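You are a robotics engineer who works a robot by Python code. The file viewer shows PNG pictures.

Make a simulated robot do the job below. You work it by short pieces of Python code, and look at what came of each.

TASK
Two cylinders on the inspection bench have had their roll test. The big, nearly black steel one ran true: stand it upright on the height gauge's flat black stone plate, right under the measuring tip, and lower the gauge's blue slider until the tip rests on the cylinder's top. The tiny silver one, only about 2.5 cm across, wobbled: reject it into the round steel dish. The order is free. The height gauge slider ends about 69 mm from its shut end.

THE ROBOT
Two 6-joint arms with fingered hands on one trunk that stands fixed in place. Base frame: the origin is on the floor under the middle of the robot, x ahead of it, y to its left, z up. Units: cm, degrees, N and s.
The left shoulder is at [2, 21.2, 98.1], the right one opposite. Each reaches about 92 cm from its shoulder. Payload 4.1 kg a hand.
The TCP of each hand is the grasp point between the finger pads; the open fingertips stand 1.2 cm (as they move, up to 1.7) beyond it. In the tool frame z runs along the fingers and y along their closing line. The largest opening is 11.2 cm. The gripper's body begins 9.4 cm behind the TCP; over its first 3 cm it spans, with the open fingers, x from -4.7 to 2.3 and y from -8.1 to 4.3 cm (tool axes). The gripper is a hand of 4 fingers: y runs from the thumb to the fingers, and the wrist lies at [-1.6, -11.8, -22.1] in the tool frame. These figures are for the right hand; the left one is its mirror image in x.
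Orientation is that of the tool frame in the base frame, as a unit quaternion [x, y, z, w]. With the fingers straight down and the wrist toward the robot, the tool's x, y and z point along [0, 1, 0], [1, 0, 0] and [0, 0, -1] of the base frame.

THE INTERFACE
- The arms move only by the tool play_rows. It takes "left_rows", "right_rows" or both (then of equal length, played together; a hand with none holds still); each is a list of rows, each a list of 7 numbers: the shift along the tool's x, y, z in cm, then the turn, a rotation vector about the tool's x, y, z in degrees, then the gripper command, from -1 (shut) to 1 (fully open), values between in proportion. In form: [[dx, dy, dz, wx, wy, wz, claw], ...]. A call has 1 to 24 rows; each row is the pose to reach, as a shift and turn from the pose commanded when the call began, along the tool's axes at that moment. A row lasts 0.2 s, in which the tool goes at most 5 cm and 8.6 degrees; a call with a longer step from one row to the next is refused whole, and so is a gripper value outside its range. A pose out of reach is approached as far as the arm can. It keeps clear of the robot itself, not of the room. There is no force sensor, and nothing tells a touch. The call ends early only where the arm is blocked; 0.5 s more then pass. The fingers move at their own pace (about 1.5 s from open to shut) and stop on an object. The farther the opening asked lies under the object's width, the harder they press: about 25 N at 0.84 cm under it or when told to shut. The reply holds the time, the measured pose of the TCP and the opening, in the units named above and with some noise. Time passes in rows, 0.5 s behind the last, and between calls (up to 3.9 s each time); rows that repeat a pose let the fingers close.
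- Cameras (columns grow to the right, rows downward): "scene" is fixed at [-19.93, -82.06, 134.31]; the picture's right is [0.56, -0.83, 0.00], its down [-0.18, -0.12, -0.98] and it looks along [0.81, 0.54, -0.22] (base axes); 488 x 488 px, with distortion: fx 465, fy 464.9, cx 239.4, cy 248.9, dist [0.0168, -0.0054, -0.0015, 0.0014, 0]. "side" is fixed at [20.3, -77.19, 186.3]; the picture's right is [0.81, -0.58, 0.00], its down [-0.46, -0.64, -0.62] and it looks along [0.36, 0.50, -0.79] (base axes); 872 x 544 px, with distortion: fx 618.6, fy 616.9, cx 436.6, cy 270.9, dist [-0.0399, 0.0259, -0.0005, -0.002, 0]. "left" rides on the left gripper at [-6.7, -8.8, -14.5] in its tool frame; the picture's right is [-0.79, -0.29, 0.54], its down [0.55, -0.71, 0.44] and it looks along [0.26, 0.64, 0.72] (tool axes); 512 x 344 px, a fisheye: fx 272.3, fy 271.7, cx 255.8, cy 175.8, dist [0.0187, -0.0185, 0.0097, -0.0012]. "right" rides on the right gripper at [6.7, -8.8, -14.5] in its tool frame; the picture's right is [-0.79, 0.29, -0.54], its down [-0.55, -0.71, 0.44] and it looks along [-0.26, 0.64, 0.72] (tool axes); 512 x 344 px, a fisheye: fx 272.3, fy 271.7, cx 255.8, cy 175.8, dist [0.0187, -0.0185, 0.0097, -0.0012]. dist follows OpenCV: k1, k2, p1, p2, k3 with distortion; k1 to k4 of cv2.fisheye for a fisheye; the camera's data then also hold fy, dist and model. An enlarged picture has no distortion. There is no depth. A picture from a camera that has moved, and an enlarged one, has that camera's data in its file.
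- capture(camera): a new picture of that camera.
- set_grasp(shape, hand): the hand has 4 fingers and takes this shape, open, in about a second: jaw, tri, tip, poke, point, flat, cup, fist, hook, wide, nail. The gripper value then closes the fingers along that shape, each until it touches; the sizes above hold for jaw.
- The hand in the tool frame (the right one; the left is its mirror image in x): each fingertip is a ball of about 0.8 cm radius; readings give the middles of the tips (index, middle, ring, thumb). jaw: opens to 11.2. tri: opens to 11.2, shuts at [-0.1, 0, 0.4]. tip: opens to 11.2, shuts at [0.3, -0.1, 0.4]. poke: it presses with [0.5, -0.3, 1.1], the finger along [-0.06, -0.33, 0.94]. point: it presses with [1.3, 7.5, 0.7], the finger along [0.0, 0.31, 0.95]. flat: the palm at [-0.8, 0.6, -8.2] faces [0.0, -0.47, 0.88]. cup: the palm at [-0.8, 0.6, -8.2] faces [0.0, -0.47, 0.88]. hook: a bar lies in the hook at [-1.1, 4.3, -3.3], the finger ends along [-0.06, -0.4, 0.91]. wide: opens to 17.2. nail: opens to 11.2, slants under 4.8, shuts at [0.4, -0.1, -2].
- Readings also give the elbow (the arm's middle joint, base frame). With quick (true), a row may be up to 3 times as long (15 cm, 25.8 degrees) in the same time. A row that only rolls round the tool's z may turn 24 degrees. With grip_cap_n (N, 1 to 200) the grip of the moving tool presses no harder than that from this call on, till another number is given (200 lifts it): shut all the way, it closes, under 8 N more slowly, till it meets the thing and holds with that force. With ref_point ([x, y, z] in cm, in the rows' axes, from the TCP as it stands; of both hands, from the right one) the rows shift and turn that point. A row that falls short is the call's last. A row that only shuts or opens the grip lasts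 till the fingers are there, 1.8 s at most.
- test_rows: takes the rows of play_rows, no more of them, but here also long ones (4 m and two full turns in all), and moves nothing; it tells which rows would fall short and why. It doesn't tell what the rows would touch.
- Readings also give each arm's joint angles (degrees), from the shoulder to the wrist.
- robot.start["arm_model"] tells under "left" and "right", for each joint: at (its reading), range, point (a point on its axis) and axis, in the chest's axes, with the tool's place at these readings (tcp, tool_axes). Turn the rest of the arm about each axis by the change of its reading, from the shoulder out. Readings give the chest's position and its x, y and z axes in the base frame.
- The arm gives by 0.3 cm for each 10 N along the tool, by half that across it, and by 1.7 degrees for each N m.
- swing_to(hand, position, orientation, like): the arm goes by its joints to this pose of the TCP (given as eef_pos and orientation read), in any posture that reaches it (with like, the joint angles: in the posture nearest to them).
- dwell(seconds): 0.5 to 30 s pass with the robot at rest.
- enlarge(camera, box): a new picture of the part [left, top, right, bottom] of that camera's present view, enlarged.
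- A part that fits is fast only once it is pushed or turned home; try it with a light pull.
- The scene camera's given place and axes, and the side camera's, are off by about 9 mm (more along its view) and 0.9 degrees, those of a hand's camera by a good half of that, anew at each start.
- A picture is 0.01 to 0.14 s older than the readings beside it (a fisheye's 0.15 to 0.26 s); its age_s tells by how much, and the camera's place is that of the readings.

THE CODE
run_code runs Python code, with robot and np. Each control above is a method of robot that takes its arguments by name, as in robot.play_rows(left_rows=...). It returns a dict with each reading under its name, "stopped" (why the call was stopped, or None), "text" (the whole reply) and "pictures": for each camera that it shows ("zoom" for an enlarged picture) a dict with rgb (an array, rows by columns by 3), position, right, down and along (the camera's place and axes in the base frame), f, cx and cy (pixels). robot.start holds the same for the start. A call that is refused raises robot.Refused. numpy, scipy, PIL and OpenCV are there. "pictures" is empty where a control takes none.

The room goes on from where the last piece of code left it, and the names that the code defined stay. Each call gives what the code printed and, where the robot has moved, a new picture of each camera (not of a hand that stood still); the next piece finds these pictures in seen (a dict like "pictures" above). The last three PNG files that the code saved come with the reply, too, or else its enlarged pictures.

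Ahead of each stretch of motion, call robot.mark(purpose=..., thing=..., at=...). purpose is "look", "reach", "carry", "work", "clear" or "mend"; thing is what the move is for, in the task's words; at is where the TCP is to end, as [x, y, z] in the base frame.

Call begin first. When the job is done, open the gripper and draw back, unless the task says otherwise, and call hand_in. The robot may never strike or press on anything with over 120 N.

Request:
begin()

```text
The code runs in /workdir/runs/start0.
time: 0.0
left_eef_pos: [31.81, -4.21, 125.45]
left_orientation: [0.868, 0.497, 0.001, 0.0]
left_gripper_width: 11.16
left_shape: jaw
left_fingertips: [[-1.21, 6.28, 0.44], [1.06, 6.38, 0.42], [3.36, 6.39, 0.02], [-0.04, -6.39, 0.23]]
left_joint angles: [-66.8, 11.1, 0.0, 83.4, -29.5, 73.6, 36.3]
left_elbow: [5.99, 24.49, 134.78]
right_eef_pos: [30.62, -34.85, 125.47]
right_orientation: [0.867, 0.497, 0.0, 0.0]
right_gripper_width: 11.17
right_shape: jaw
right_fingertips: [[1.2, 6.23, 0.34], [-1.09, 6.33, 0.34], [-3.37, 6.4, 0.01], [0.04, -6.41, 0.19]]
right_joint angles: [-37.6, -16.7, 0.0, 97.1, -49.5, 92.2, 56.6]
right_elbow: [-3.42, -37.87, 130.99]
chest position: [0.05, 0.02, 97.97]
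chest axes: [[1.0, 0.0, 0.0], [0.0, 1.0, 0.0], [0.0, 0.0, 1.0]]
at 0 s; pictures: scene, right, left, side
```

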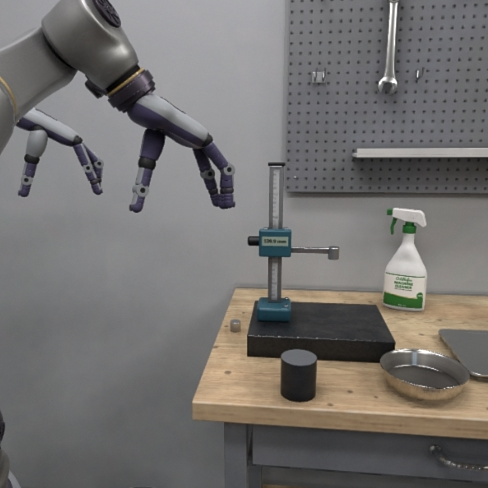

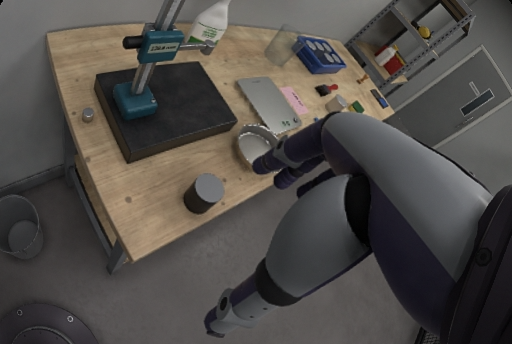

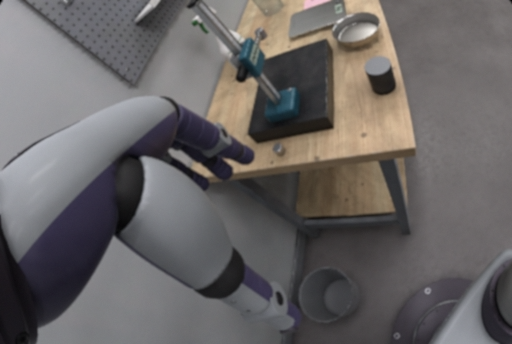

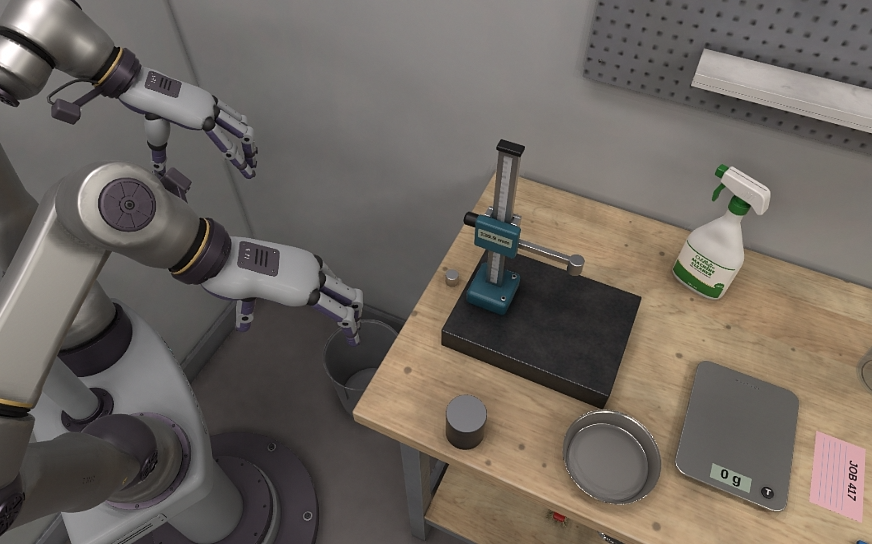

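```python
import json
print(robot.start.keys())
for k,v in robot.start['pictures'].items():
    print(k,{a:(b if a!='rgb' else b.shape) for a,b in v.items()})
print(json.dumps(robot.start['arm_model'],default=str))
z1=robot.enlarge(camera='scene',box=[220,150,380,310])
z2=robot.enlarge(camera='side',box=[430,130,650,350])
z3=robot.enlarge(camera='scene',box=[210,280,370,440])
for z in (z1,z2,z3):
    print({a:(b if a!='rgb' else b.shape) for a,b in z['pictures']['zoom'].items()})
```

```text
dict_keys(['stopped', 'text', 'time', 'left_eef_pos', 'left_orientation', 'left_gripper_width', 'left_shape', 'left_fingertips', 'left_joint angles', 'left_elbow', 'right_eef_pos', 'right_orientation', 'right_gripper_width', 'right_shape', 'right_fingertips', 'right_joint angles', 'right_elbow', 'chest position', 'chest axes', 'pictures', 'arm_model'])
scene {'position': array([-19.93, -82.06, 134.31]), 'right': array([ 0.5566, -0.8308,  0.    ]), 'down': array([-0.1824, -0.1222, -0.9756]), 'along': array([ 0.8105,  0.543 , -0.2196]), 'f': 465.0, 'cx': 239.4, 'cy': 248.9, 'fy': 464.9, 'dist': array([ 0.0168, -0.0054, -0.0015,  0.0014,  0.    ]), 'model': 'radial', 'age_s': 0.07, 'rgb': (488, 488, 3)}
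right {'position': array([ 26.39, -24.68, 139.98]), 'right': array([-0.1536, -0.8283,  0.5387]), 'down': array([-0.8924, -0.1179, -0.4357]), 'along': array([ 0.4245, -0.5476, -0.7211]), 'f': 272.3, 'cx': 255.8, 'cy': 175.8, 'fy': 271.7, 'dist': array([ 0.0187, -0.0185,  0.0097, -0.0012]), 'model': 'fisheye', 'age_s': 0.247, 'rgb': (344, 512, 3)}
left {'position': array([ 20.87,  -5.6 , 139.97]), 'right': array([-0.6495, -0.5389, -0.5365]), 'down': array([-0.3343,  0.8361, -0.435 ]), 'along': array([ 0.683 , -0.1031, -0.7231]), 'f': 272.3, 'cx': 255.8, 'cy': 175.8, 'fy': 271.7, 'dist': array([ 0.0187, -0.0185,  0.0097, -0.0012]), 'model': 'fisheye', 'age_s': 0.226, 'rgb': (344, 512, 3)}
side {'position': array([ 20.3 , -77.19, 186.3 ]), 'right': array([ 0.8114, -0.5846,  0.    ]), 'down': array([-0.4607, -0.6394, -0.6156]), 'along': array([ 0.3599,  0.4995, -0.788 ]), 'f': 618.6, 'cx': 436.6, 'cy': 270.9, 'fy': 616.9, 'dist': array([-0.0399,  0.0259, -0.0005, -0.002 ,  0.    ]), 'model': 'radial', 'age_s': 0.068, 'rgb': (544, 872, 3)}
{"left": {"at": [-66.84, 11.08, 0.0, 83.41, -29.47, 73.64, 36.26], "range": [[-129.0, 129.0], [-84.0, 118.0], [0.0, 0.0], [2.0, 147.0], [-164.0, 164.0], [-115.0, 115.0], [-172.0, 172.0]], "point": [[2.0, 15.66, -15.14], [2.0, 21.19, 0.0], [2.84, 23.1, 10.97], [6.21, 24.22, 37.04], [9.85, 17.24, 42.69], [22.44, 3.14, 49.51], [26.07, 1.01, 43.92]], "axis": [[0.0, 0.3429, 0.9394], [0.9194, 0.3694, -0.1349], [0.0, 0.0, 0.0], [0.9194, 0.3694, -0.1349], [-0.3921, 0.8879, -0.2407], [0.8156, 0.4565, 0.3555], [-0.5188, 0.3048, 0.7987]], "slides": [false, false, false, false, false, false, false], "tcp": [31.79, -4.27, 27.38], "tool_axes": [[0.5061, 0.8625, -0.0004], [0.8625, -0.5061, -0.0002], [-0.0004, -0.0003, -1.0]]}, "right": {"at": [-37.62, -16.7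, 0.0, 97.15, -49.53, 92.23, 56.57], "range": [[-129.0, 129.0], [-84.0, 118.0], [0.0, 0.0], [2.0, 147.0], [-164.0, 164.0], [-115.0, 115.0], [-172.0, 172.0]], "point": [[2.0, -15.66, -15.14], [2.0, -21.19, 0.0], [-0.54, -26.7, 9.38], [-3.72, -37.91, 32.96], [2.82, -34.92, 39.46], [19.59, -30.29, 49.52], [23.22, -32.42, 43.92]], "axis": [[0.0, 0.3429, -0.9394], [-0.6105, 0.744, 0.2716], [0.0, 0.0, 0.0], [-0.6105, 0.744, 0.2716], [0.7811, 0.5086, 0.3624], [-0.2962, 0.8126, -0.502], [0.519, -0.3043, -0.7988]], "slides": [false, false, false, false, false, false, false], "tcp": [30.62, -34.84, 27.38], "tool_axes": [[0.506, 0.8626, 0.0001], [0.8626, -0.5059, -0.0003], [-0.0002, 0.0003, -1.0]]}}
{'position': array([-19.93, -82.06, 134.31]), 'right': array([ 0.5566, -0.8308,  0.    ]), 'down': array([-0.1824, -0.1222, -0.9756]), 'along': array([ 0.8105,  0.543 , -0.2196]), 'f': 1419.7, 'cx': 59.5, 'cy': 301.4, 'age_s': 0.07, 'rgb': (488, 488, 3)}
{'position': array([ 20.3 , -77.19, 186.3 ]), 'right': array([ 0.8114, -0.5846,  0.    ]), 'down': array([-0.4607, -0.6394, -0.6156]), 'along': array([ 0.3599,  0.4995, -0.788 ]), 'f': 1517.7, 'cx': 180.1, 'cy': 348.9, 'age_s': 0.068, 'rgb': (545, 872, 3)}
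{'position': array([-19.93, -82.06, 134.31]), 'right': array([ 0.5566, -0.8308,  0.    ]), 'down': array([-0.1824, -0.1222, -0.9756]), 'along': array([ 0.8105,  0.543 , -0.2196]), 'f': 1419.0, 'cx': 90.0, 'cy': -95.0, 'age_s': 0.07, 'rgb': (488, 488, 3)}
at 0 s; pictures: 002_zoom.png, 003_zoom.png, 004_zoom.png
```

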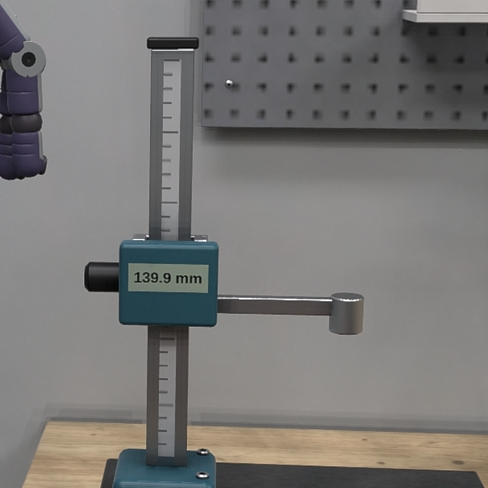

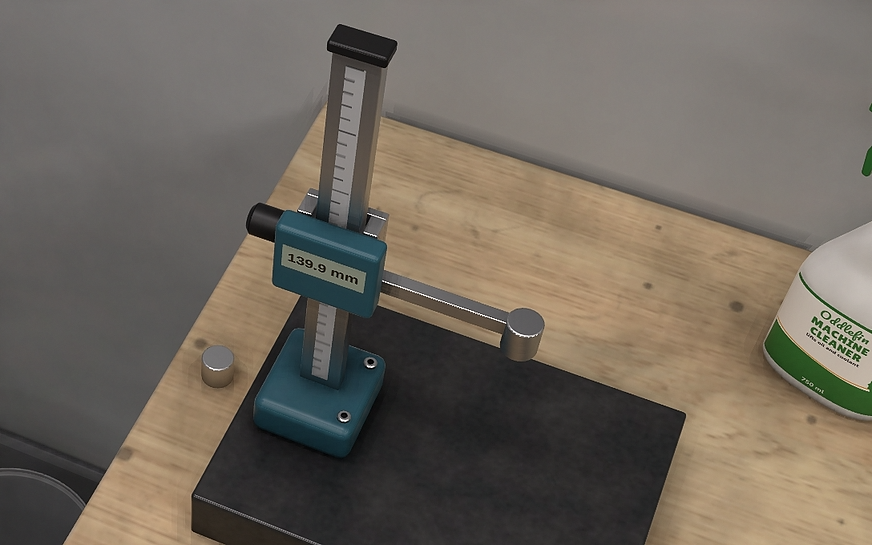

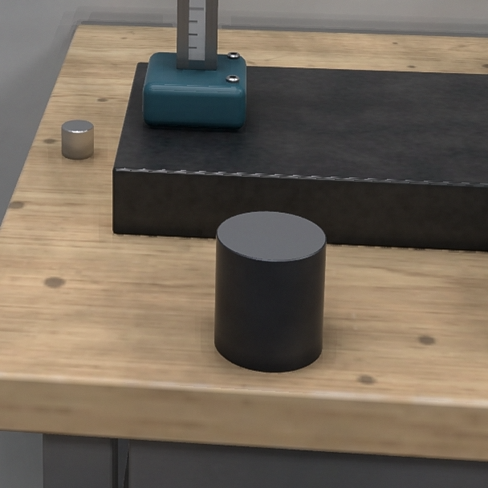

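```python
import cv2
from PIL import Image, ImageDraw
from scipy.spatial.transform import Rotation as Rot
from scipy.optimize import least_squares
np.set_printoptions(precision=2,suppress=True,linewidth=150)
def camR(c): return np.array([c['right'],c['down'],c['along']])
def Kof(c): return np.array([[c['f'],0,c['cx']],[0,c.get('fy',c['f']),c['cy']],[0,0,1.]])
def ray(c,uv):
    p=np.array(uv,float).reshape(1,1,2)
    if c.get('model')=='fisheye': n=cv2.fisheye.undistortPoints(p,Kof(c),np.array(c['dist'],float))[0,0]
    elif 'dist' in c: n=cv2.undistortPoints(p,Kof(c),np.array(c['dist'],float))[0,0]
    else: n=np.array([(uv[0]-c['cx'])/c['f'],(uv[1]-c['cy'])/c['f']])
    d=camR(c).T@np.array([n[0],n[1],1.]); return d/np.linalg.norm(d)
def proj(c,P):
    P=np.atleast_2d(np.array(P,float)); q=(P-c['position'])@camR(c).T
    if c.get('model')=='fisheye': r=cv2.fisheye.projectPoints(q.reshape(-1,1,3),np.zeros(3),np.zeros(3),Kof(c),np.array(c['dist'],float))[0]
    elif 'dist' in c: r=cv2.projectPoints(q.reshape(-1,1,3),np.zeros(3),np.zeros(3),Kof(c),np.array(c['dist'],float))[0]
    else: r=np.c_[q[:,0]/q[:,2]*c['f']+c['cx'],q[:,1]/q[:,2]*c['f']+c['cy']]
    return r.reshape(-1,2)
def tri(obs):
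    A=np.zeros((3,3));b=np.zeros(3)
    for c,uv in obs:
        d=ray(c,uv);M=np.eye(3)-np.outer(d,d);A+=M;b+=M@c['position']
    P=np.linalg.solve(A,b)
    return P,[float(np.linalg.norm(np.cross(P-c['position'],ray(c,uv)))) for c,uv in obs]
def onz(c,uv,z):
    d=ray(c,uv);return c['position']+d*(z-c['position'][2])/d[2]
Z={}
def zoom(name,cam,box):
    r=robot.enlarge(camera=cam,box=box);Z[name]=r['pictures']['zoom'];return Z[name]
Z['sc_g']=z1['pictures']['zoom'];Z['si_g']=z2['pictures']['zoom'];Z['sc_c']=z3['pictures']['zoom']
zoom('r_g','right',[70,0,250,170])
zoom('l_g','left',[220,10,400,170])
zoom('si_c','side',[410,340,690,515])
S0=robot.start['pictures']
```

```text
at 0 s; pictures: 005_zoom.png, 006_zoom.png, 007_zoom.png
```

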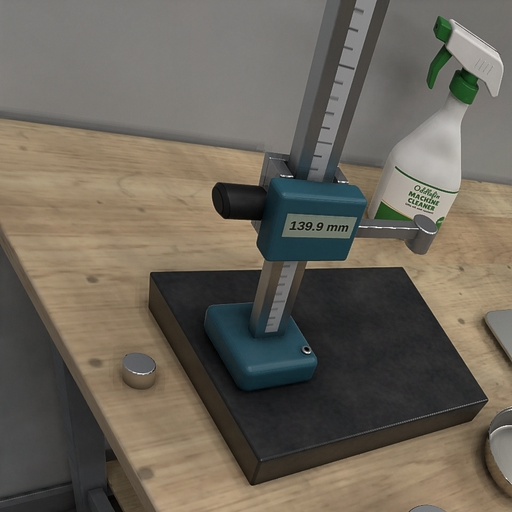

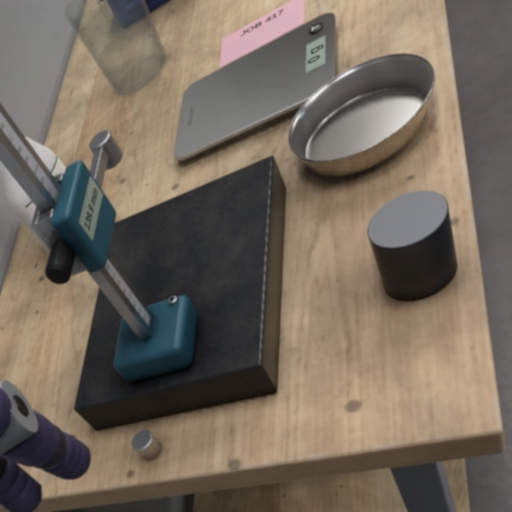

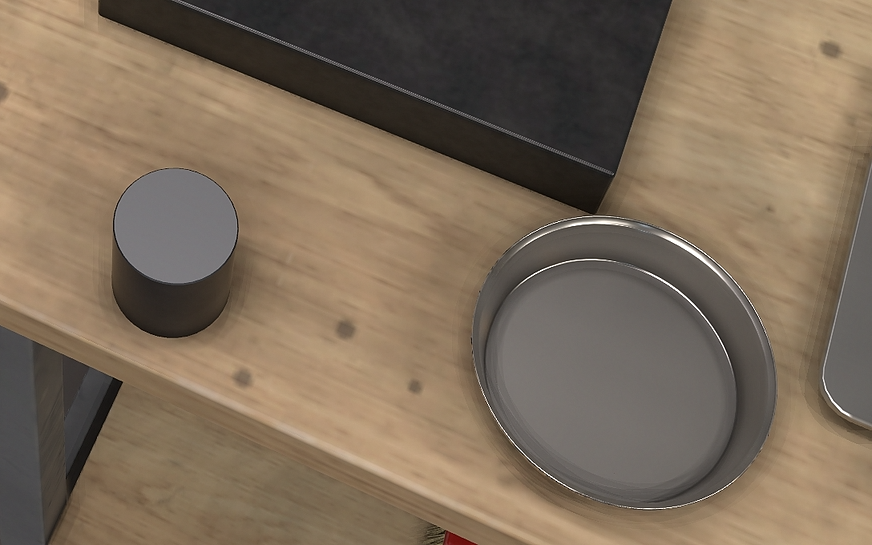

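```python
OBS={
'A':[('si_g',(193,495)),('sc_c',(114,169)),('r_g',(259,461)),('l_g',(262,366))],
'Ab':[('si_g',(192,528)),('sc_c',(114,233)),('r_g',(252,485)),('l_g',(277,392))],
'B':[('si_c',(614,174)),('r_g',(488,401)),('l_g',(273,157))],
'C':[('si_g',(686,413)),('r_g',(402,267))],
'D':[('sc_c',(138,63)),('r_g',(150,272)),('l_g',(75,408))],
'small':[('si_g',(217.5,359)),('sc_c',(77.5,125.5)),('r_g',(139,363)),('l_g',(143,440))],
'big':[('si_c',(176,225)),('sc_c',(271.5,236)),('l_g',(408.5,220))],
'tip':[('si_g',(525,321)),('sc_g',(347,297)),('r_g',(427,223)),('l_g',(100,141))],
'screw1':[('si_g',(344,415.5)),('sc_c',(233,78)),('r_g',(306,350)),('l_g',(173,299))],
'knot1':[('si_g',(125,454)),('sc_c',(16,204)),('r_g',(146,473)),('l_g',(233,465))],
'knot2':[('si_c',(1,92)),('sc_c',(54,282)),('l_g',(353,406))],
}
for k,o in OBS.items():
    P,r=tri([(Z[n],uv) for n,uv in o]);print(k,P,np.round(r,2))
zoom('sc_d','scene',[340,290,488,438])
zoom('r_c','right',[170,105,310,245])
zoom('sc_h','scene',[100,110,250,260])
```

```text
A [ 55.17 -31.4   94.86] [0.86 2.   1.1  0.4 ]
Ab [ 55.15 -31.46  90.32] [0.96 1.95 1.06 0.31]
B [ 68.98 -56.87  94.89] [0.61 0.76 0.35]
C [ 88.61 -46.26  94.27] [0.69 0.69]
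D [ 75.31 -21.33  94.13] [1.87 1.57 0.31]
small [ 65.12 -21.31  92.48] [0.99 2.23 1.13 0.47]
big [ 48.61 -47.22  97.17] [1.   1.38 0.63]
tip [ 73.76 -42.03 111.41] [1.27 1.99 1.09 0.15]
screw1 [ 66.34 -34.44  98.66] [1.07 2.07 1.27 0.18]
knot1 [ 55.08 -22.96  90.21] [0.85 2.05 1.04 0.48]
knot2 [ 47.7  -32.28  90.25] [0.87 1.41 0.73]
at 0 s; pictures: 008_zoom.png, 009_zoom.png, 010_zoom.png
```

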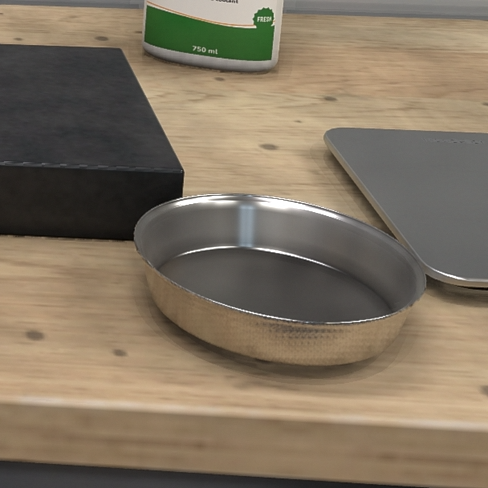

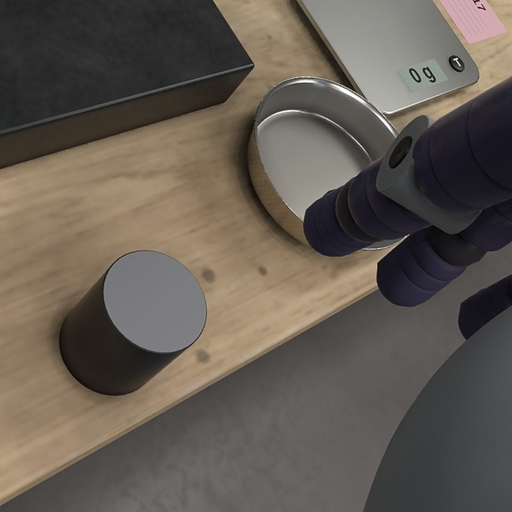

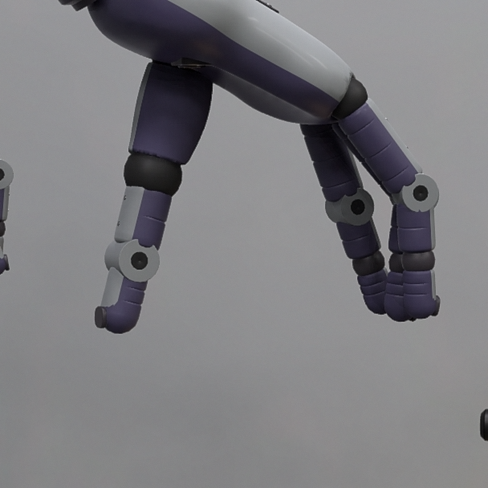

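```python
def pose(r,h): return np.array(r[h+'_eef_pos']),Rot.from_quat(r[h+'_orientation'])
def tipsW(r,h):
    p,R=pose(r,h);return p+R.apply(np.array(r[h+'_fingertips']))
st=robot.start
zoom('si_hr','side',[220,270,380,370])
zoom('si_hl','side',[130,110,290,210])
zoom('sc_hl','scene',[5,120,125,240])
zoom('r_h','right',[180,255,270,344])
zoom('l_h','left',[240,265,320,344])
zoom('l_f','left',[170,115,270,215])
def mark(c,Ps,rad=0.8,col=(255,0,0),im=None):
    im=im or Image.fromarray(np.array(c['rgb']).astype(np.uint8)).copy();d=ImageDraw.Draw(im)
    for P in np.atleast_2d(Ps):
        u,v=proj(c,P)[0];r=rad*c['f']/((P-c['position'])@c['along'])
        d.ellipse([u-r,v-r,u+r,v+r],outline=col)
    return im
def tile(ims,name,cols=2):
    w=max(i.width for i in ims);h=max(i.height for i in ims);rows=(len(ims)+cols-1)//cols
    o=Image.new('RGB',(w*cols,h*rows))
    for k,i in enumerate(ims):o.paste(i,((k%cols)*w,(k//cols)*h))
    o.save(name)
T=np.vstack([tipsW(st,'right'),tipsW(st,'left')])
for n in ['si_hr','si_hl','sc_h','sc_hl','r_h','r_c','l_h','l_f']:
    print(n,proj(Z[n],T).round(0).tolist())
tile([mark(Z[n],T) for n in ['si_hr','si_hl']],'a.png',1)
tile([mark(Z[n],T) for n in ['sc_h','sc_hl']],'b.png')
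tile([mark(Z[n],T[:4]) for n in ['r_h','r_c']]+[mark(Z[n],T[4:]) for n in ['l_h','l_f']],'c.png')
```

```text
si_hr [[713.0, 204.0], [718.0, 291.0], [721.0, 372.0], [127.0, 290.0], [157.0, -515.0], [169.0, -574.0], [173.0, -643.0], [-327.0, -520.0]]
si_hl [[1198.0, 1072.0], [1204.0, 1157.0], [1207.0, 1238.0], [617.0, 1157.0], [647.0, 357.0], [658.0, 298.0], [663.0, 230.0], [166.0, 352.0]]
sc_h [[328.0, 307.0], [348.0, 313.0], [368.0, 312.0], [66.0, 323.0], [-58.0, 275.0], [-61.0, 271.0], [-67.0, 260.0], [-301.0, 280.0]]
sc_hl [[796.0, 343.0], [821.0, 350.0], [846.0, 349.0], [468.0, 363.0], [313.0, 303.0], [308.0, 297.0], [301.0, 285.0], [9.0, 309.0]]
r_h [[449.0, -422.0], [546.0, -357.0], [648.0, -301.0], [243.0, 362.0], [-3991.0, -1219.0], [-4773.0, -1580.0], [-6112.0, -2162.0], [14297.0, -2243.0]]
r_c [[342.0, 207.0], [418.0, 259.0], [499.0, 303.0], [179.0, 827.0], [-3169.0, -423.0], [-3788.0, -709.0], [-4847.0, -1169.0], [11293.0, -1233.0]]
l_h [[908.0, -1807.0], [1024.0, -1910.0], [1146.0, -2042.0], [1693.0, -1836.0], [75.0, -523.0], [-33.0, -452.0], [-151.0, -388.0], [302.0, 358.0]]
l_f [[1229.0, -1035.0], [1345.0, -1138.0], [1466.0, -1269.0], [2012.0, -1063.0], [400.0, 244.0], [292.0, 315.0], [174.0, 378.0], [626.0, 1122.0]]
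at 0 s; pictures: a.png, b.png, c.png
```

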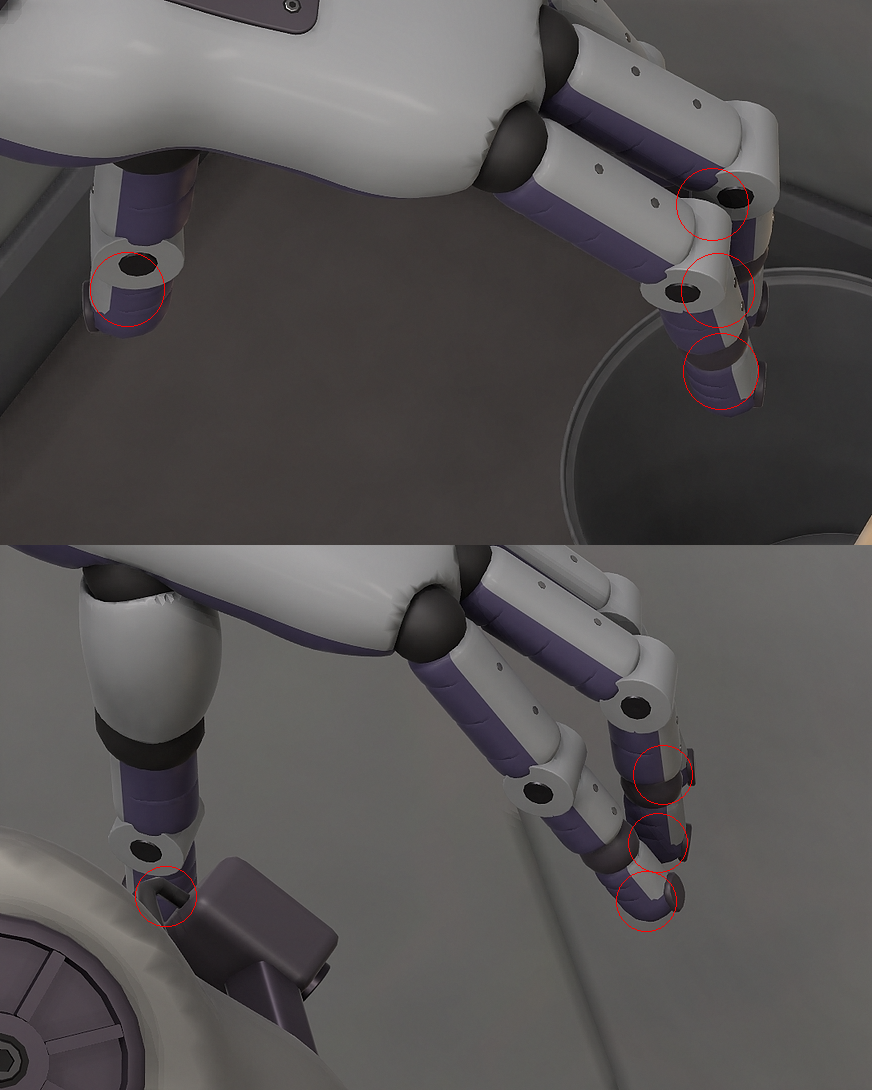

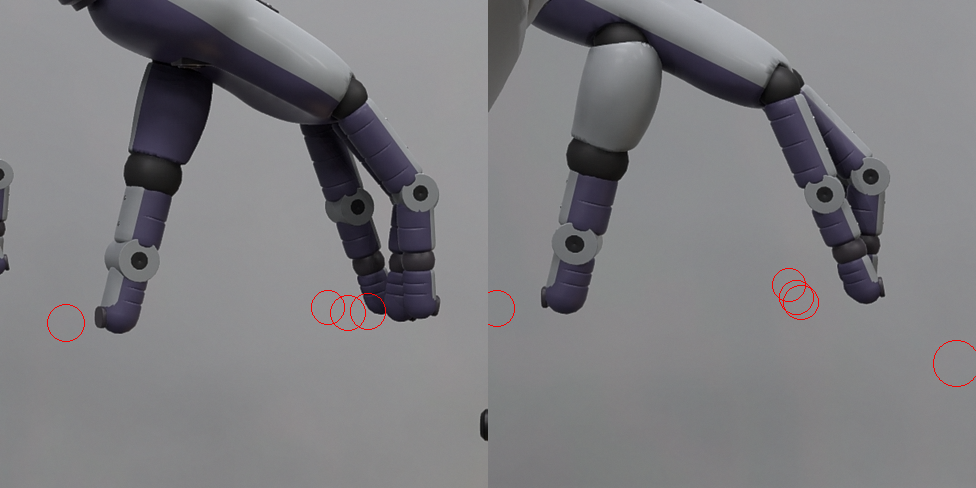

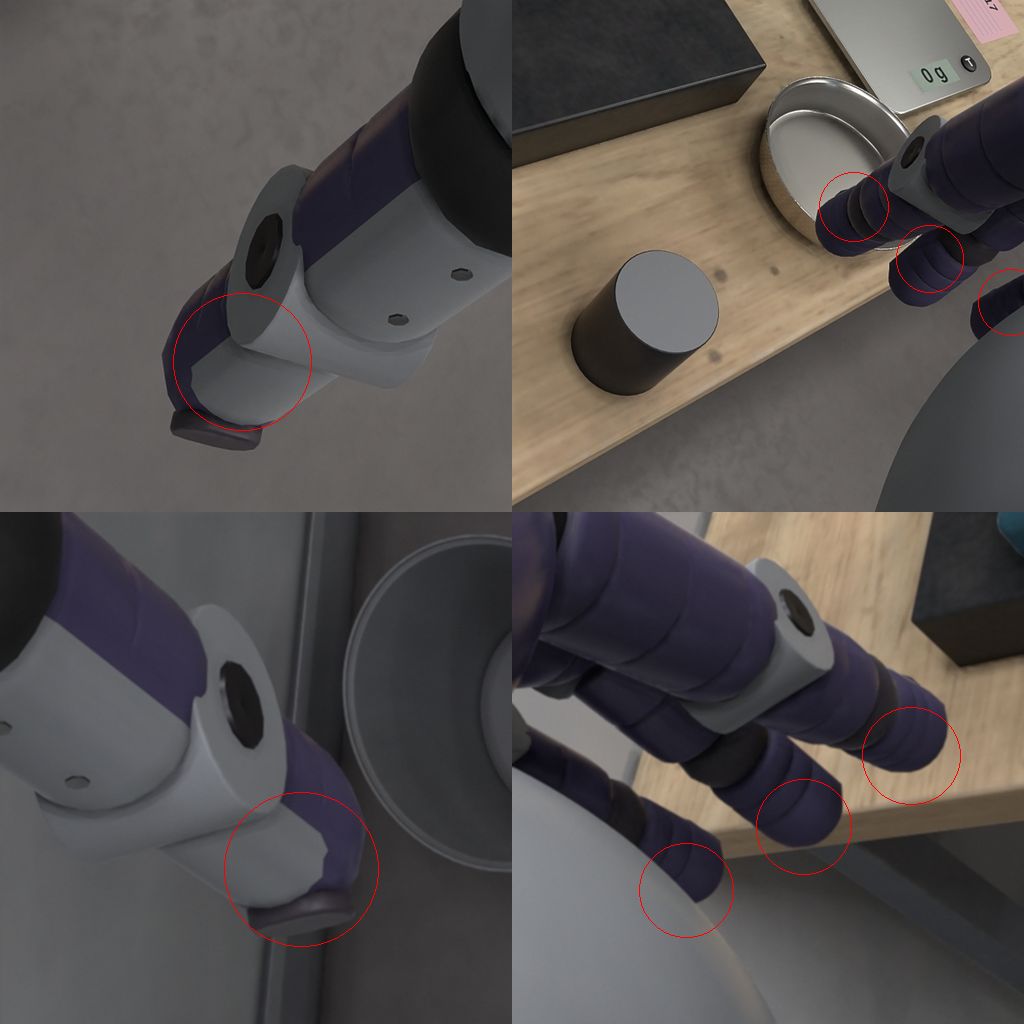

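```python
for k in ['scene','side','left','right']: Z[k+'0']=S0[k]
def camof(n):
    if n.startswith('sc'): return 'scene'
    if n.startswith('si'): return 'side'
    return 'right' if n[0]=='r' else 'left'
CAMS=['scene','side','right','left']
def corr(c,p):
    c=dict(c);R=camR(c);c['position']=c['position']+R.T@p[3:6]
    R2=Rot.from_rotvec(np.radians(p[:3])).as_matrix()@R
    c['right'],c['down'],c['along']=R2;return c
TR,TL=tipsW(st,'right'),tipsW(st,'left')
KNOWN=[('si_hr',TR[2],(724,379)),('si_hr',TR[3],(129,299)),('si_hl',TL[0],(647,347)),('si_hl',TL[1],(658,292)),
('sc_h',TR[0],(379,297)),('sc_h',TR[1],(400,303)),('sc_h',TR[2],(420,302)),('sc_h',TR[3],(120,315)),('sc_hl',TL[3],(77,296)),('sc_hl',TL[0],(372,286)),
('r_h',TR[3],(232,357)),('r_c',TR[0],(335,225)),('r_c',TR[1],(409,275)),
('l_h',TL[3],(290,337)),('l_f',TL[0],(392,215)),('l_f',TL[1],(284,288)),('l_f',TL[2],(167,351))]
OBS['knot3']=[('r_c',(209,275)),('si_c',(345,329)),('sc_c',(427,340)),('sc_d',(34,336))]
OBS['knot4']=[('r_c',(202,356)),('si_c',(242,377)),('sc_c',(367,380))]
OBS['knot5']=[('r_c',(263,271)),('si_c',(415,386)),('sc_d',(119,352))]
OBS['knot6']=[('r_g',(96,363)),('si_g',(200,344)),('sc_c',(49,141))]
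OBS['B']+=[('r_c',(254,66)),('sc_d',(183,170))]
OBS['Bb']=[('r_c',(225,101)),('si_c',(595,213)),('l_g',(286,187))]
OBS['C']+=[('sc_d',(120,48))]
OBS['big']+=[('r_c',(155,301))]
OBS['tare']=[('r_c',(456,63)),('l_g',(316,29)),('side0',(768,492))]
OBS['corner']=[('l_g',(503,433)),('side0',(353,414)),('scene0',(192,403)),('right0',(131,259))]
OBS['cap']=[('si_g',(362,38)),('sc_g',(172,39))]
OBS['disp']=[('si_g',(323,268)),('sc_g',(168,278)),('r_g',(319,227)),('l_g',(92,208))]
TABLE=['knot1','knot2','knot3','knot4','knot5','knot6','Ab','Bb']
PLATE=['A','B','C','D']
CP={k:np.zeros(6) for k in CAMS}
def BA():
    global CP,PT
    names=list(OBS)
    x0=np.r_[np.concatenate([CP[k] for k in CAMS]),np.concatenate([tri([(corr(Z[n],CP[camof(n)]),uv) for n,uv in OBS[k]])[0] for k in names])]
    def unpack(x): return {k:x[6*i:6*i+6] for i,k in enumerate(CAMS)},{k:x[24+3*i:27+3*i] for i,k in enumerate(names)}
    RAY={}
    def lray(n,uv):
        if (n,uv) not in RAY: RAY[(n,uv)]=camR(Z[n])@ray(Z[n],uv)
        return RAY[(n,uv)]
    def res(x):
        cp,pt=unpack(x);r=[];C={}
        def cc(n):
            if n not in C: C[n]=corr(Z[n],cp[camof(n)])
            return C[n]
        for k in CAMS:
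            s=1 if k in('scene','side') else 0.6
            r+=list(cp[k][:3]/(0.9*s))+list(cp[k][3:]/(np.array([0.7,0.7,1.2])*s))
        for n,P,uv in KNOWN:
            c=cc(n);r+=list(np.cross(P-c['position'],camR(c).T@lray(n,uv))/0.12)
        for k in names:
            for n,uv in OBS[k]:
                c=cc(n);r+=list(np.cross(pt[k]-c['position'],camR(c).T@lray(n,uv))/(0.25 if n.endswith('0') else 0.1))
        for G in (TABLE,PLATE):
            z=np.array([pt[k][2] for k in G]);r+=list((z-z.mean())/0.05)
        r+=list((pt['A'][:2]-pt['Ab'][:2])/0.05)+list((pt['B'][:2]-pt['Bb'][:2])/0.05)
        return np.array(r)
    s=least_squares(res,x0,loss='soft_l1');CP,PT=unpack(s.x)
    for k in CAMS:print(k,CP[k])
    for k in names:
        print(k,PT[k],np.round([np.linalg.norm(np.cross(PT[k]-C_(n)['position'],ray(C_(n),uv))) for n,uv in OBS[k]],2))
    print(np.round([np.linalg.norm(np.cross(P-C_(n)['position'],ray(C_(n),uv))) for n,P,uv in KNOWN],2))
def C_(n): return corr(Z[n],CP[camof(n)])
BA()
```

```text
scene [ 0.64  1.46  0.1  -0.65 -0.39  0.66]
side [ 0.54  0.36 -0.29  0.27 -0.61  0.89]
right [-0.    0.16  0.3   0.21 -0.38 -0.78]
left [0.46 0.07 0.2  0.13 0.24 0.12]
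A [ 54.51 -30.44  94.73] [0.04 0.07 0.04 0.09]
Ab [ 54.51 -30.46  90.07] [0.14 0.01 0.1  0.11]
B [ 68.93 -56.46  94.71] [0.03 0.13 0.12 0.03 0.09]
C [ 87.86 -45.89  94.71] [0.06 0.05 0.02]
D [ 73.39 -19.99  94.73] [0.02 0.09 0.12]
small [ 64.31 -20.28  92.28] [0.06 0.05 0.06 0.06]
big [ 47.96 -45.94  96.87] [0.01 0.04 0.05 0.01]
tip [ 72.81 -40.77 111.37] [0.03 0.01 0.16 0.14]
screw1 [ 65.52 -33.34  98.61] [0.02 0.03 0.07 0.03]
knot1 [ 54.33 -22.02  90.03] [0.08 0.01 0.08 0.16]
knot2 [ 46.81 -31.17  90.03] [0.13 0.11 0.03]
knot3 [ 53.65 -53.45  90.04] [0.06 0.02 0.03 0.07]
knot4 [ 47.7  -52.31  90.04] [0.04 0.06 0.05]
knot5 [ 54.57 -57.86  90.05] [0.02 0.02 0.03]
knot6 [ 65.04 -16.96  90.04] [0.   0.02 0.05]
Bb [ 68.93 -56.48  90.07] [0.05 0.04 0.15]
tare [ 78.64 -81.52  91.8 ] [0.01 0.01 0.07]
corner [ 34.87 -32.2   89.64] [0.02 0.27 0.05 0.52]
cap [ 66.95 -29.43 129.5 ] [0.01 0.01]
disp [ 64.33 -30.92 113.04] [0.02 0.05 0.07 0.03]
[0.08 0.08 0.07 0.06 0.02 0.01 0.03 0.1  0.1  0.16 0.05 0.01 0.01 0.08 0.05 0.03 0.03]
at 0 s; pictures: none, as the robot has not moved
```

```python
U=(PT['B']-PT['A']+PT['C']-PT['D']);U[2]=0;U/=np.linalg.norm(U);V=np.cross([0,0,1.],U);O=PT['A']*[1,1,0]
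G=np.array([U,V,[0,0,1.]])
def toG(P): return (np.array(P)-O)@G.T
def frG(g): return O+np.array(g,float)@G
print(U,V,np.degrees(np.arctan2(V[1],V[0])))
for k in PT: print(k,toG(PT[k]))
zoom('sc_s','scene',[243,205,343,285])
zoom('si_s','side',[455,195,595,285])
zoom('r_s','right',[115,15,195,75])
zoom('l_s','left',[225,25,285,95])
tile([Image.fromarray(Z['sc_s']['rgb']).resize((976,976),Image.LANCZOS)],'a.png',1)
tile([Image.fromarray(Z['si_s']['rgb'])],'b.png',1)
tile([Image.fromarray(Z['r_s']['rgb']),Image.fromarray(Z['l_s']['rgb'])],'c.png',2)
print([Z[n]['rgb'].shape for n in ['sc_s','si_s','r_s','l_s']])
```

```text
[ 0.49 -0.87  0.  ] [ 0.87  0.49 -0.  ] 29.102005363045162
A [ 0.    0.   94.73]
Ab [ 0.02 -0.   90.07]
B [29.74 -0.05 94.71]
C [29.72 21.63 94.71]
D [ 0.05 21.58 94.73]
small [-4.12 13.5  92.28]
big [ 10.35 -13.26  96.87]
tip [ 17.92  10.97 111.37]
screw1 [ 7.89  8.21 98.61]
knot1 [-7.45  3.94 90.03]
knot2 [-3.11 -7.08 90.03]
knot3 [ 19.69 -11.94  90.04]
knot4 [ 15.79 -16.58  90.04]
knot5 [ 23.98 -13.28  90.05]
knot6 [-6.66 15.76 90.04]
Bb [29.76 -0.06 90.07]
tare [56.37 -3.76 91.8 ]
corner [ -8.02 -18.01  89.64]
cap [  5.17  11.36 129.5 ]
disp [  5.19   8.35 113.04]
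[(488, 488, 3), (545, 872, 3), (512, 512, 3), (512, 512, 3)]
at 0 s; pictures: a.png, b.png, c.png
```

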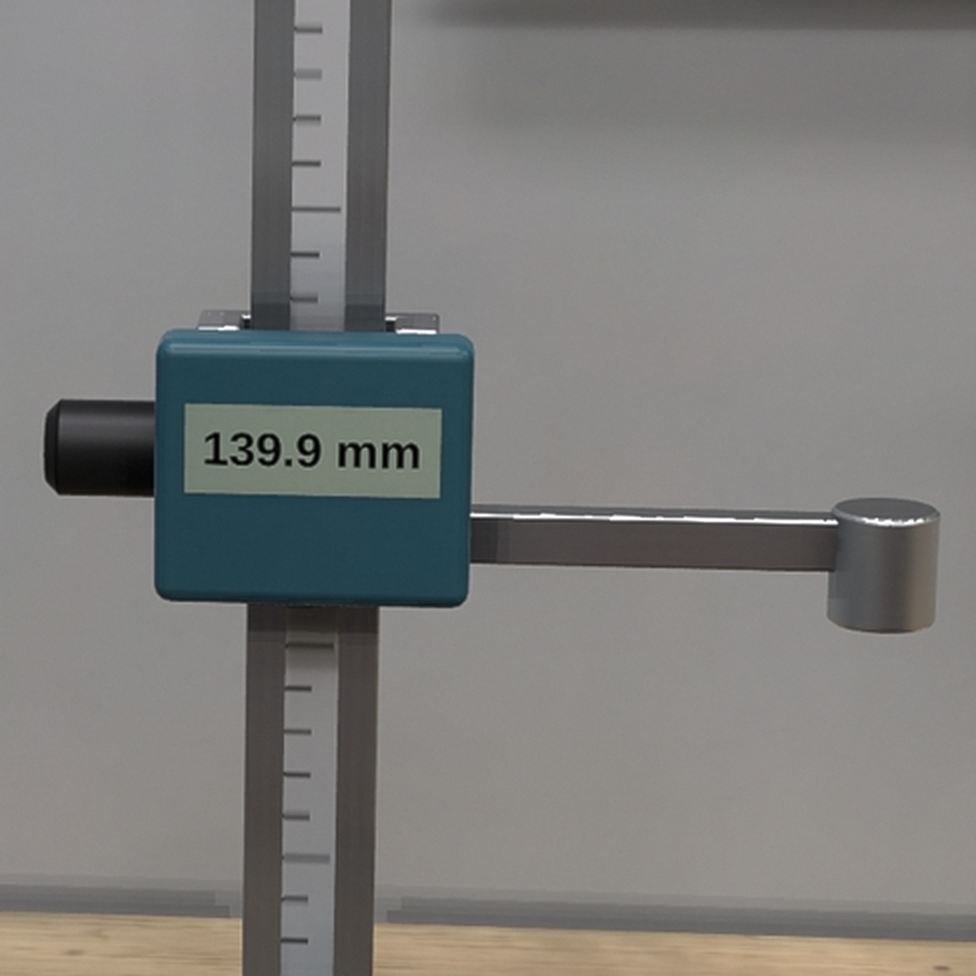

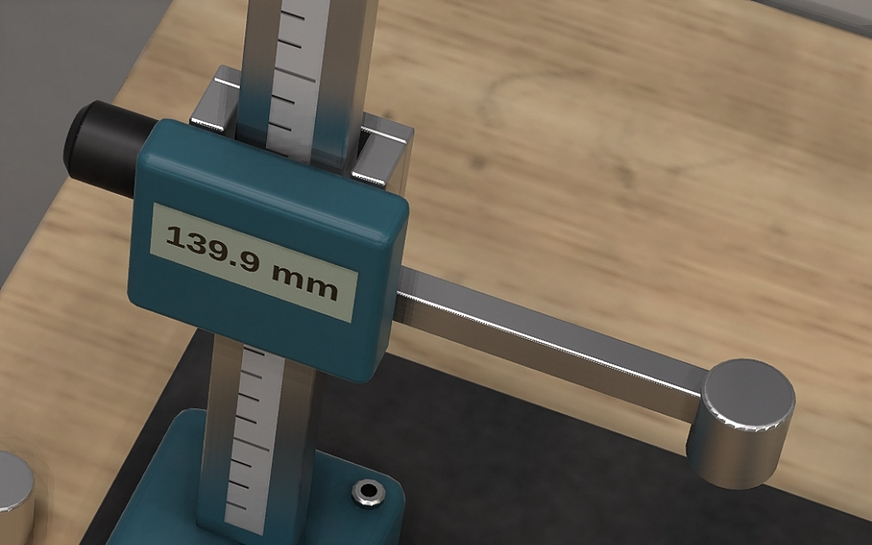

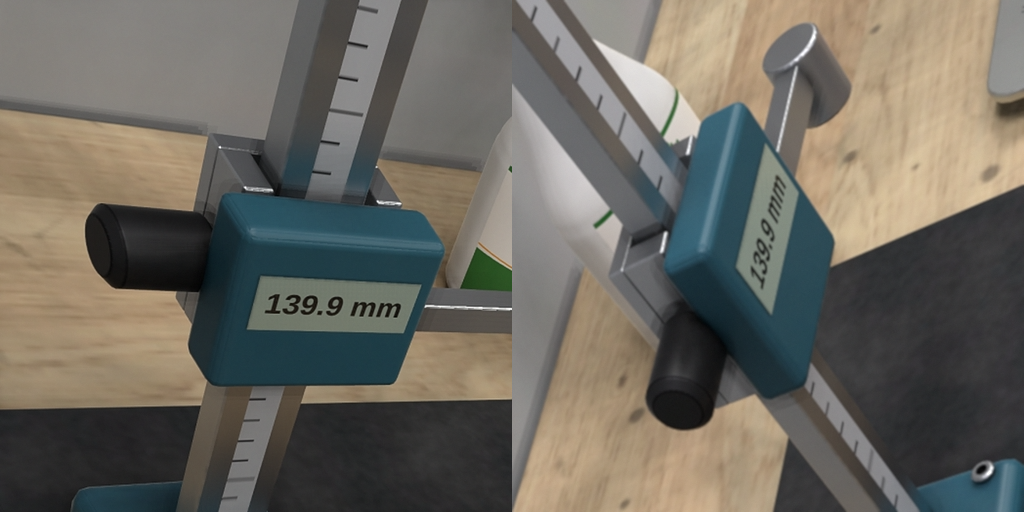

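```python
def onG(n,uv,ax,val):
    c=C_(n);o=toG(c['position']);d=G@ray(c,uv);return o+d*(val-o[ax])/d[ax]
def triG(o):
    P,r=tri([(C_(n),uv) for n,uv in o]);return toG(P),np.round(r,2)
print('disp corners')
for o in [[('sc_s',(92,202)),('si_s',(154,202)),('r_s',(260,276))],[('sc_s',(221,204.5)),('si_s',(357,271)),('r_s',(421,283))],[('sc_s',(220,249)),('si_s',(351,323)),('r_s',(404,333))]]:print(triG(o))
print('box',[onG('sc_s',uv,1,8.5) for uv in [(78,175),(237,178),(78,295),(234,297),(150,169),(150,302)]])
print('box top back',[onG('si_s',uv,2,115.3) for uv in [(165,120),(408,200),(220,65),(414,128),(190,120),(385,182),(240,85),(364,112)]])
print('steel top',triG([('si_s',(220,65)),('r_s',(209,134)),('sc_s',(100,155.5))]))
print('knob end',triG([('r_s',(98,243)),('l_s',(166,408))]),[onG('sc_s',uv,1,11) for uv in [(22,223),(40,200),(40,247)]])
print('tip',triG([('si_s',(750,392)),('l_s',(279,50)),('sc_s',(443,255.5))]),[onG('sc_s',uv,1,11) for uv in [(414,290),(468,290),(441,311)]])
print('arm',[onG('sc_s',uv,1,10.4) for uv in [(330,259),(330,284)]])
print('col',[onG('sc_s',uv,1,10.4) for uv in [(126,80),(193,80)]])
def circ(n,pts,z):
    P=np.array([onG(n,uv,2,z)[:2] for uv in pts]);s=least_squares(lambda x:np.linalg.norm(P-x[:2],axis=1)-x[2],np.r_[P.mean(0),1]);return s.x,np.abs(s.fun).max()
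print('big',circ('si_c',[(114,222),(238,229),(174,168),(178,283)],96.87),circ('r_c',[(103,287),(207,312),(143,251),(168,352)],96.87))
print('small',circ('si_g',[(202,359),(234,359),(218,345),(218,373)],92.28),circ('r_g',[(122,362),(156,364),(138,352),(140,374)],92.28))
for z in (93,93.5,94):
    print('dish',z,circ('si_c',[(472,335),(777,390),(600,216),(650,509),(510,247),(735,477)],z),circ('sc_d',[(134,235),(426,283),(225,194),(335,324)],z),circ('l_g',[(289,140),(435,78),(405,54),(315,163)],z))
print('base',[onG('si_g',uv,2,98.5) for uv in [(255,402),(350,432),(384,358),(292,328)]])
print('bottle',onG('side0',(700,295),2,90), 'wall',onG('side0',(640,212),2,90))
```

```text
disp corners
(array([  2.42,   8.3 , 114.09]), array([0.02, 0.02, 0.02]))
(array([  8.02,   8.33, 114.09]), array([0.02, 0.02, 0.01]))
(array([  8.04,   8.27, 112.1 ]), array([0.01, 0.01, 0.01]))
box [array([  1.76,   8.5 , 115.26]), array([  8.71,   8.5 , 115.25]), array([  1.8 ,   8.5 , 109.83]), array([  8.69,   8.5 , 109.89]), array([  4.92,   8.5 , 115.58]), array([  5.  ,   8.5 , 109.58])]
box top back [array([  1.97,  10.01, 115.3 ]), array([  8.6 ,  10.05, 115.3 ]), array([  2.52,  12.4 , 115.3 ]), array([  7.88,  12.42, 115.3 ]), array([  2.55,  10.28, 115.3 ]), array([  7.86,  10.38, 115.3 ]), array([  3.26,  11.96, 115.3 ]), array([  6.52,  12.41, 115.3 ])]
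steel top (array([  2.54,  12.27, 115.43]), array([0.03, 0.02, 0.03]))
knob end (array([ -0.89,  10.91, 112.58]), array([0., 0.])) [array([ -0.93,  11.  , 112.51]), array([ -0.11,  11.  , 113.59]), array([ -0.11,  11.  , 111.41])]
tip (array([ 17.94,  11.01, 111.34]), array([0.02, 0.05, 0.05])) [array([ 16.72,  11.  , 109.77]), array([ 19.1 ,  11.  , 109.83]), array([ 17.96,  11.  , 108.83])]
arm [array([ 12.92,  10.4 , 111.26]), array([ 12.96,  10.4 , 110.11])]
col [array([  3.74,  10.4 , 119.21]), array([  6.7 ,  10.4 , 119.24])]
big (array([ 10.34, -13.24,   3.12]), np.float64(0.011746933170617702)) (array([ 10.46, -13.26,   3.12]), np.float64(0.034389571995487866))
small (array([-4.08, 13.46,  1.3 ]), np.float64(0.06052949847176259)) (array([-4.09, 13.58,  1.26]), np.float64(0.018109621607795168))
dish 93 (array([32.94, -8.56,  7.53]), np.float64(0.05462052492758218)) (array([33.49, -6.88,  7.66]), np.float64(0.012626824606776665)) (array([34.41, -8.76,  7.69]), np.float64(0.09025755499131183))
dish 93.5 (array([32.89, -8.79,  7.49]), np.float64(0.054326802375612715)) (array([33.19, -7.87,  7.57]), np.float64(0.012474843344848274)) (array([33.63, -8.86,  7.61]), np.float64(0.08929135694007151))
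dish 94 (array([32.84, -9.02,  7.45]), np.float64(0.05403307976566385)) (array([32.88, -8.87,  7.47]), np.float64(0.01232286205028732)) (array([32.85, -8.95,  7.52]), np.float64(0.08832515874270719))
base [array([ 1.73,  6.76, 98.5 ]), array([ 8.75,  7.18, 98.5 ]), array([ 8.63, 14.24, 98.5 ]), array([ 1.54, 14.01, 98.5 ])]
bottle [40.16 30.47 90.  ] wall [24.49 46.95 90.  ]
at 0 s; pictures: none, as the robot has not moved
```

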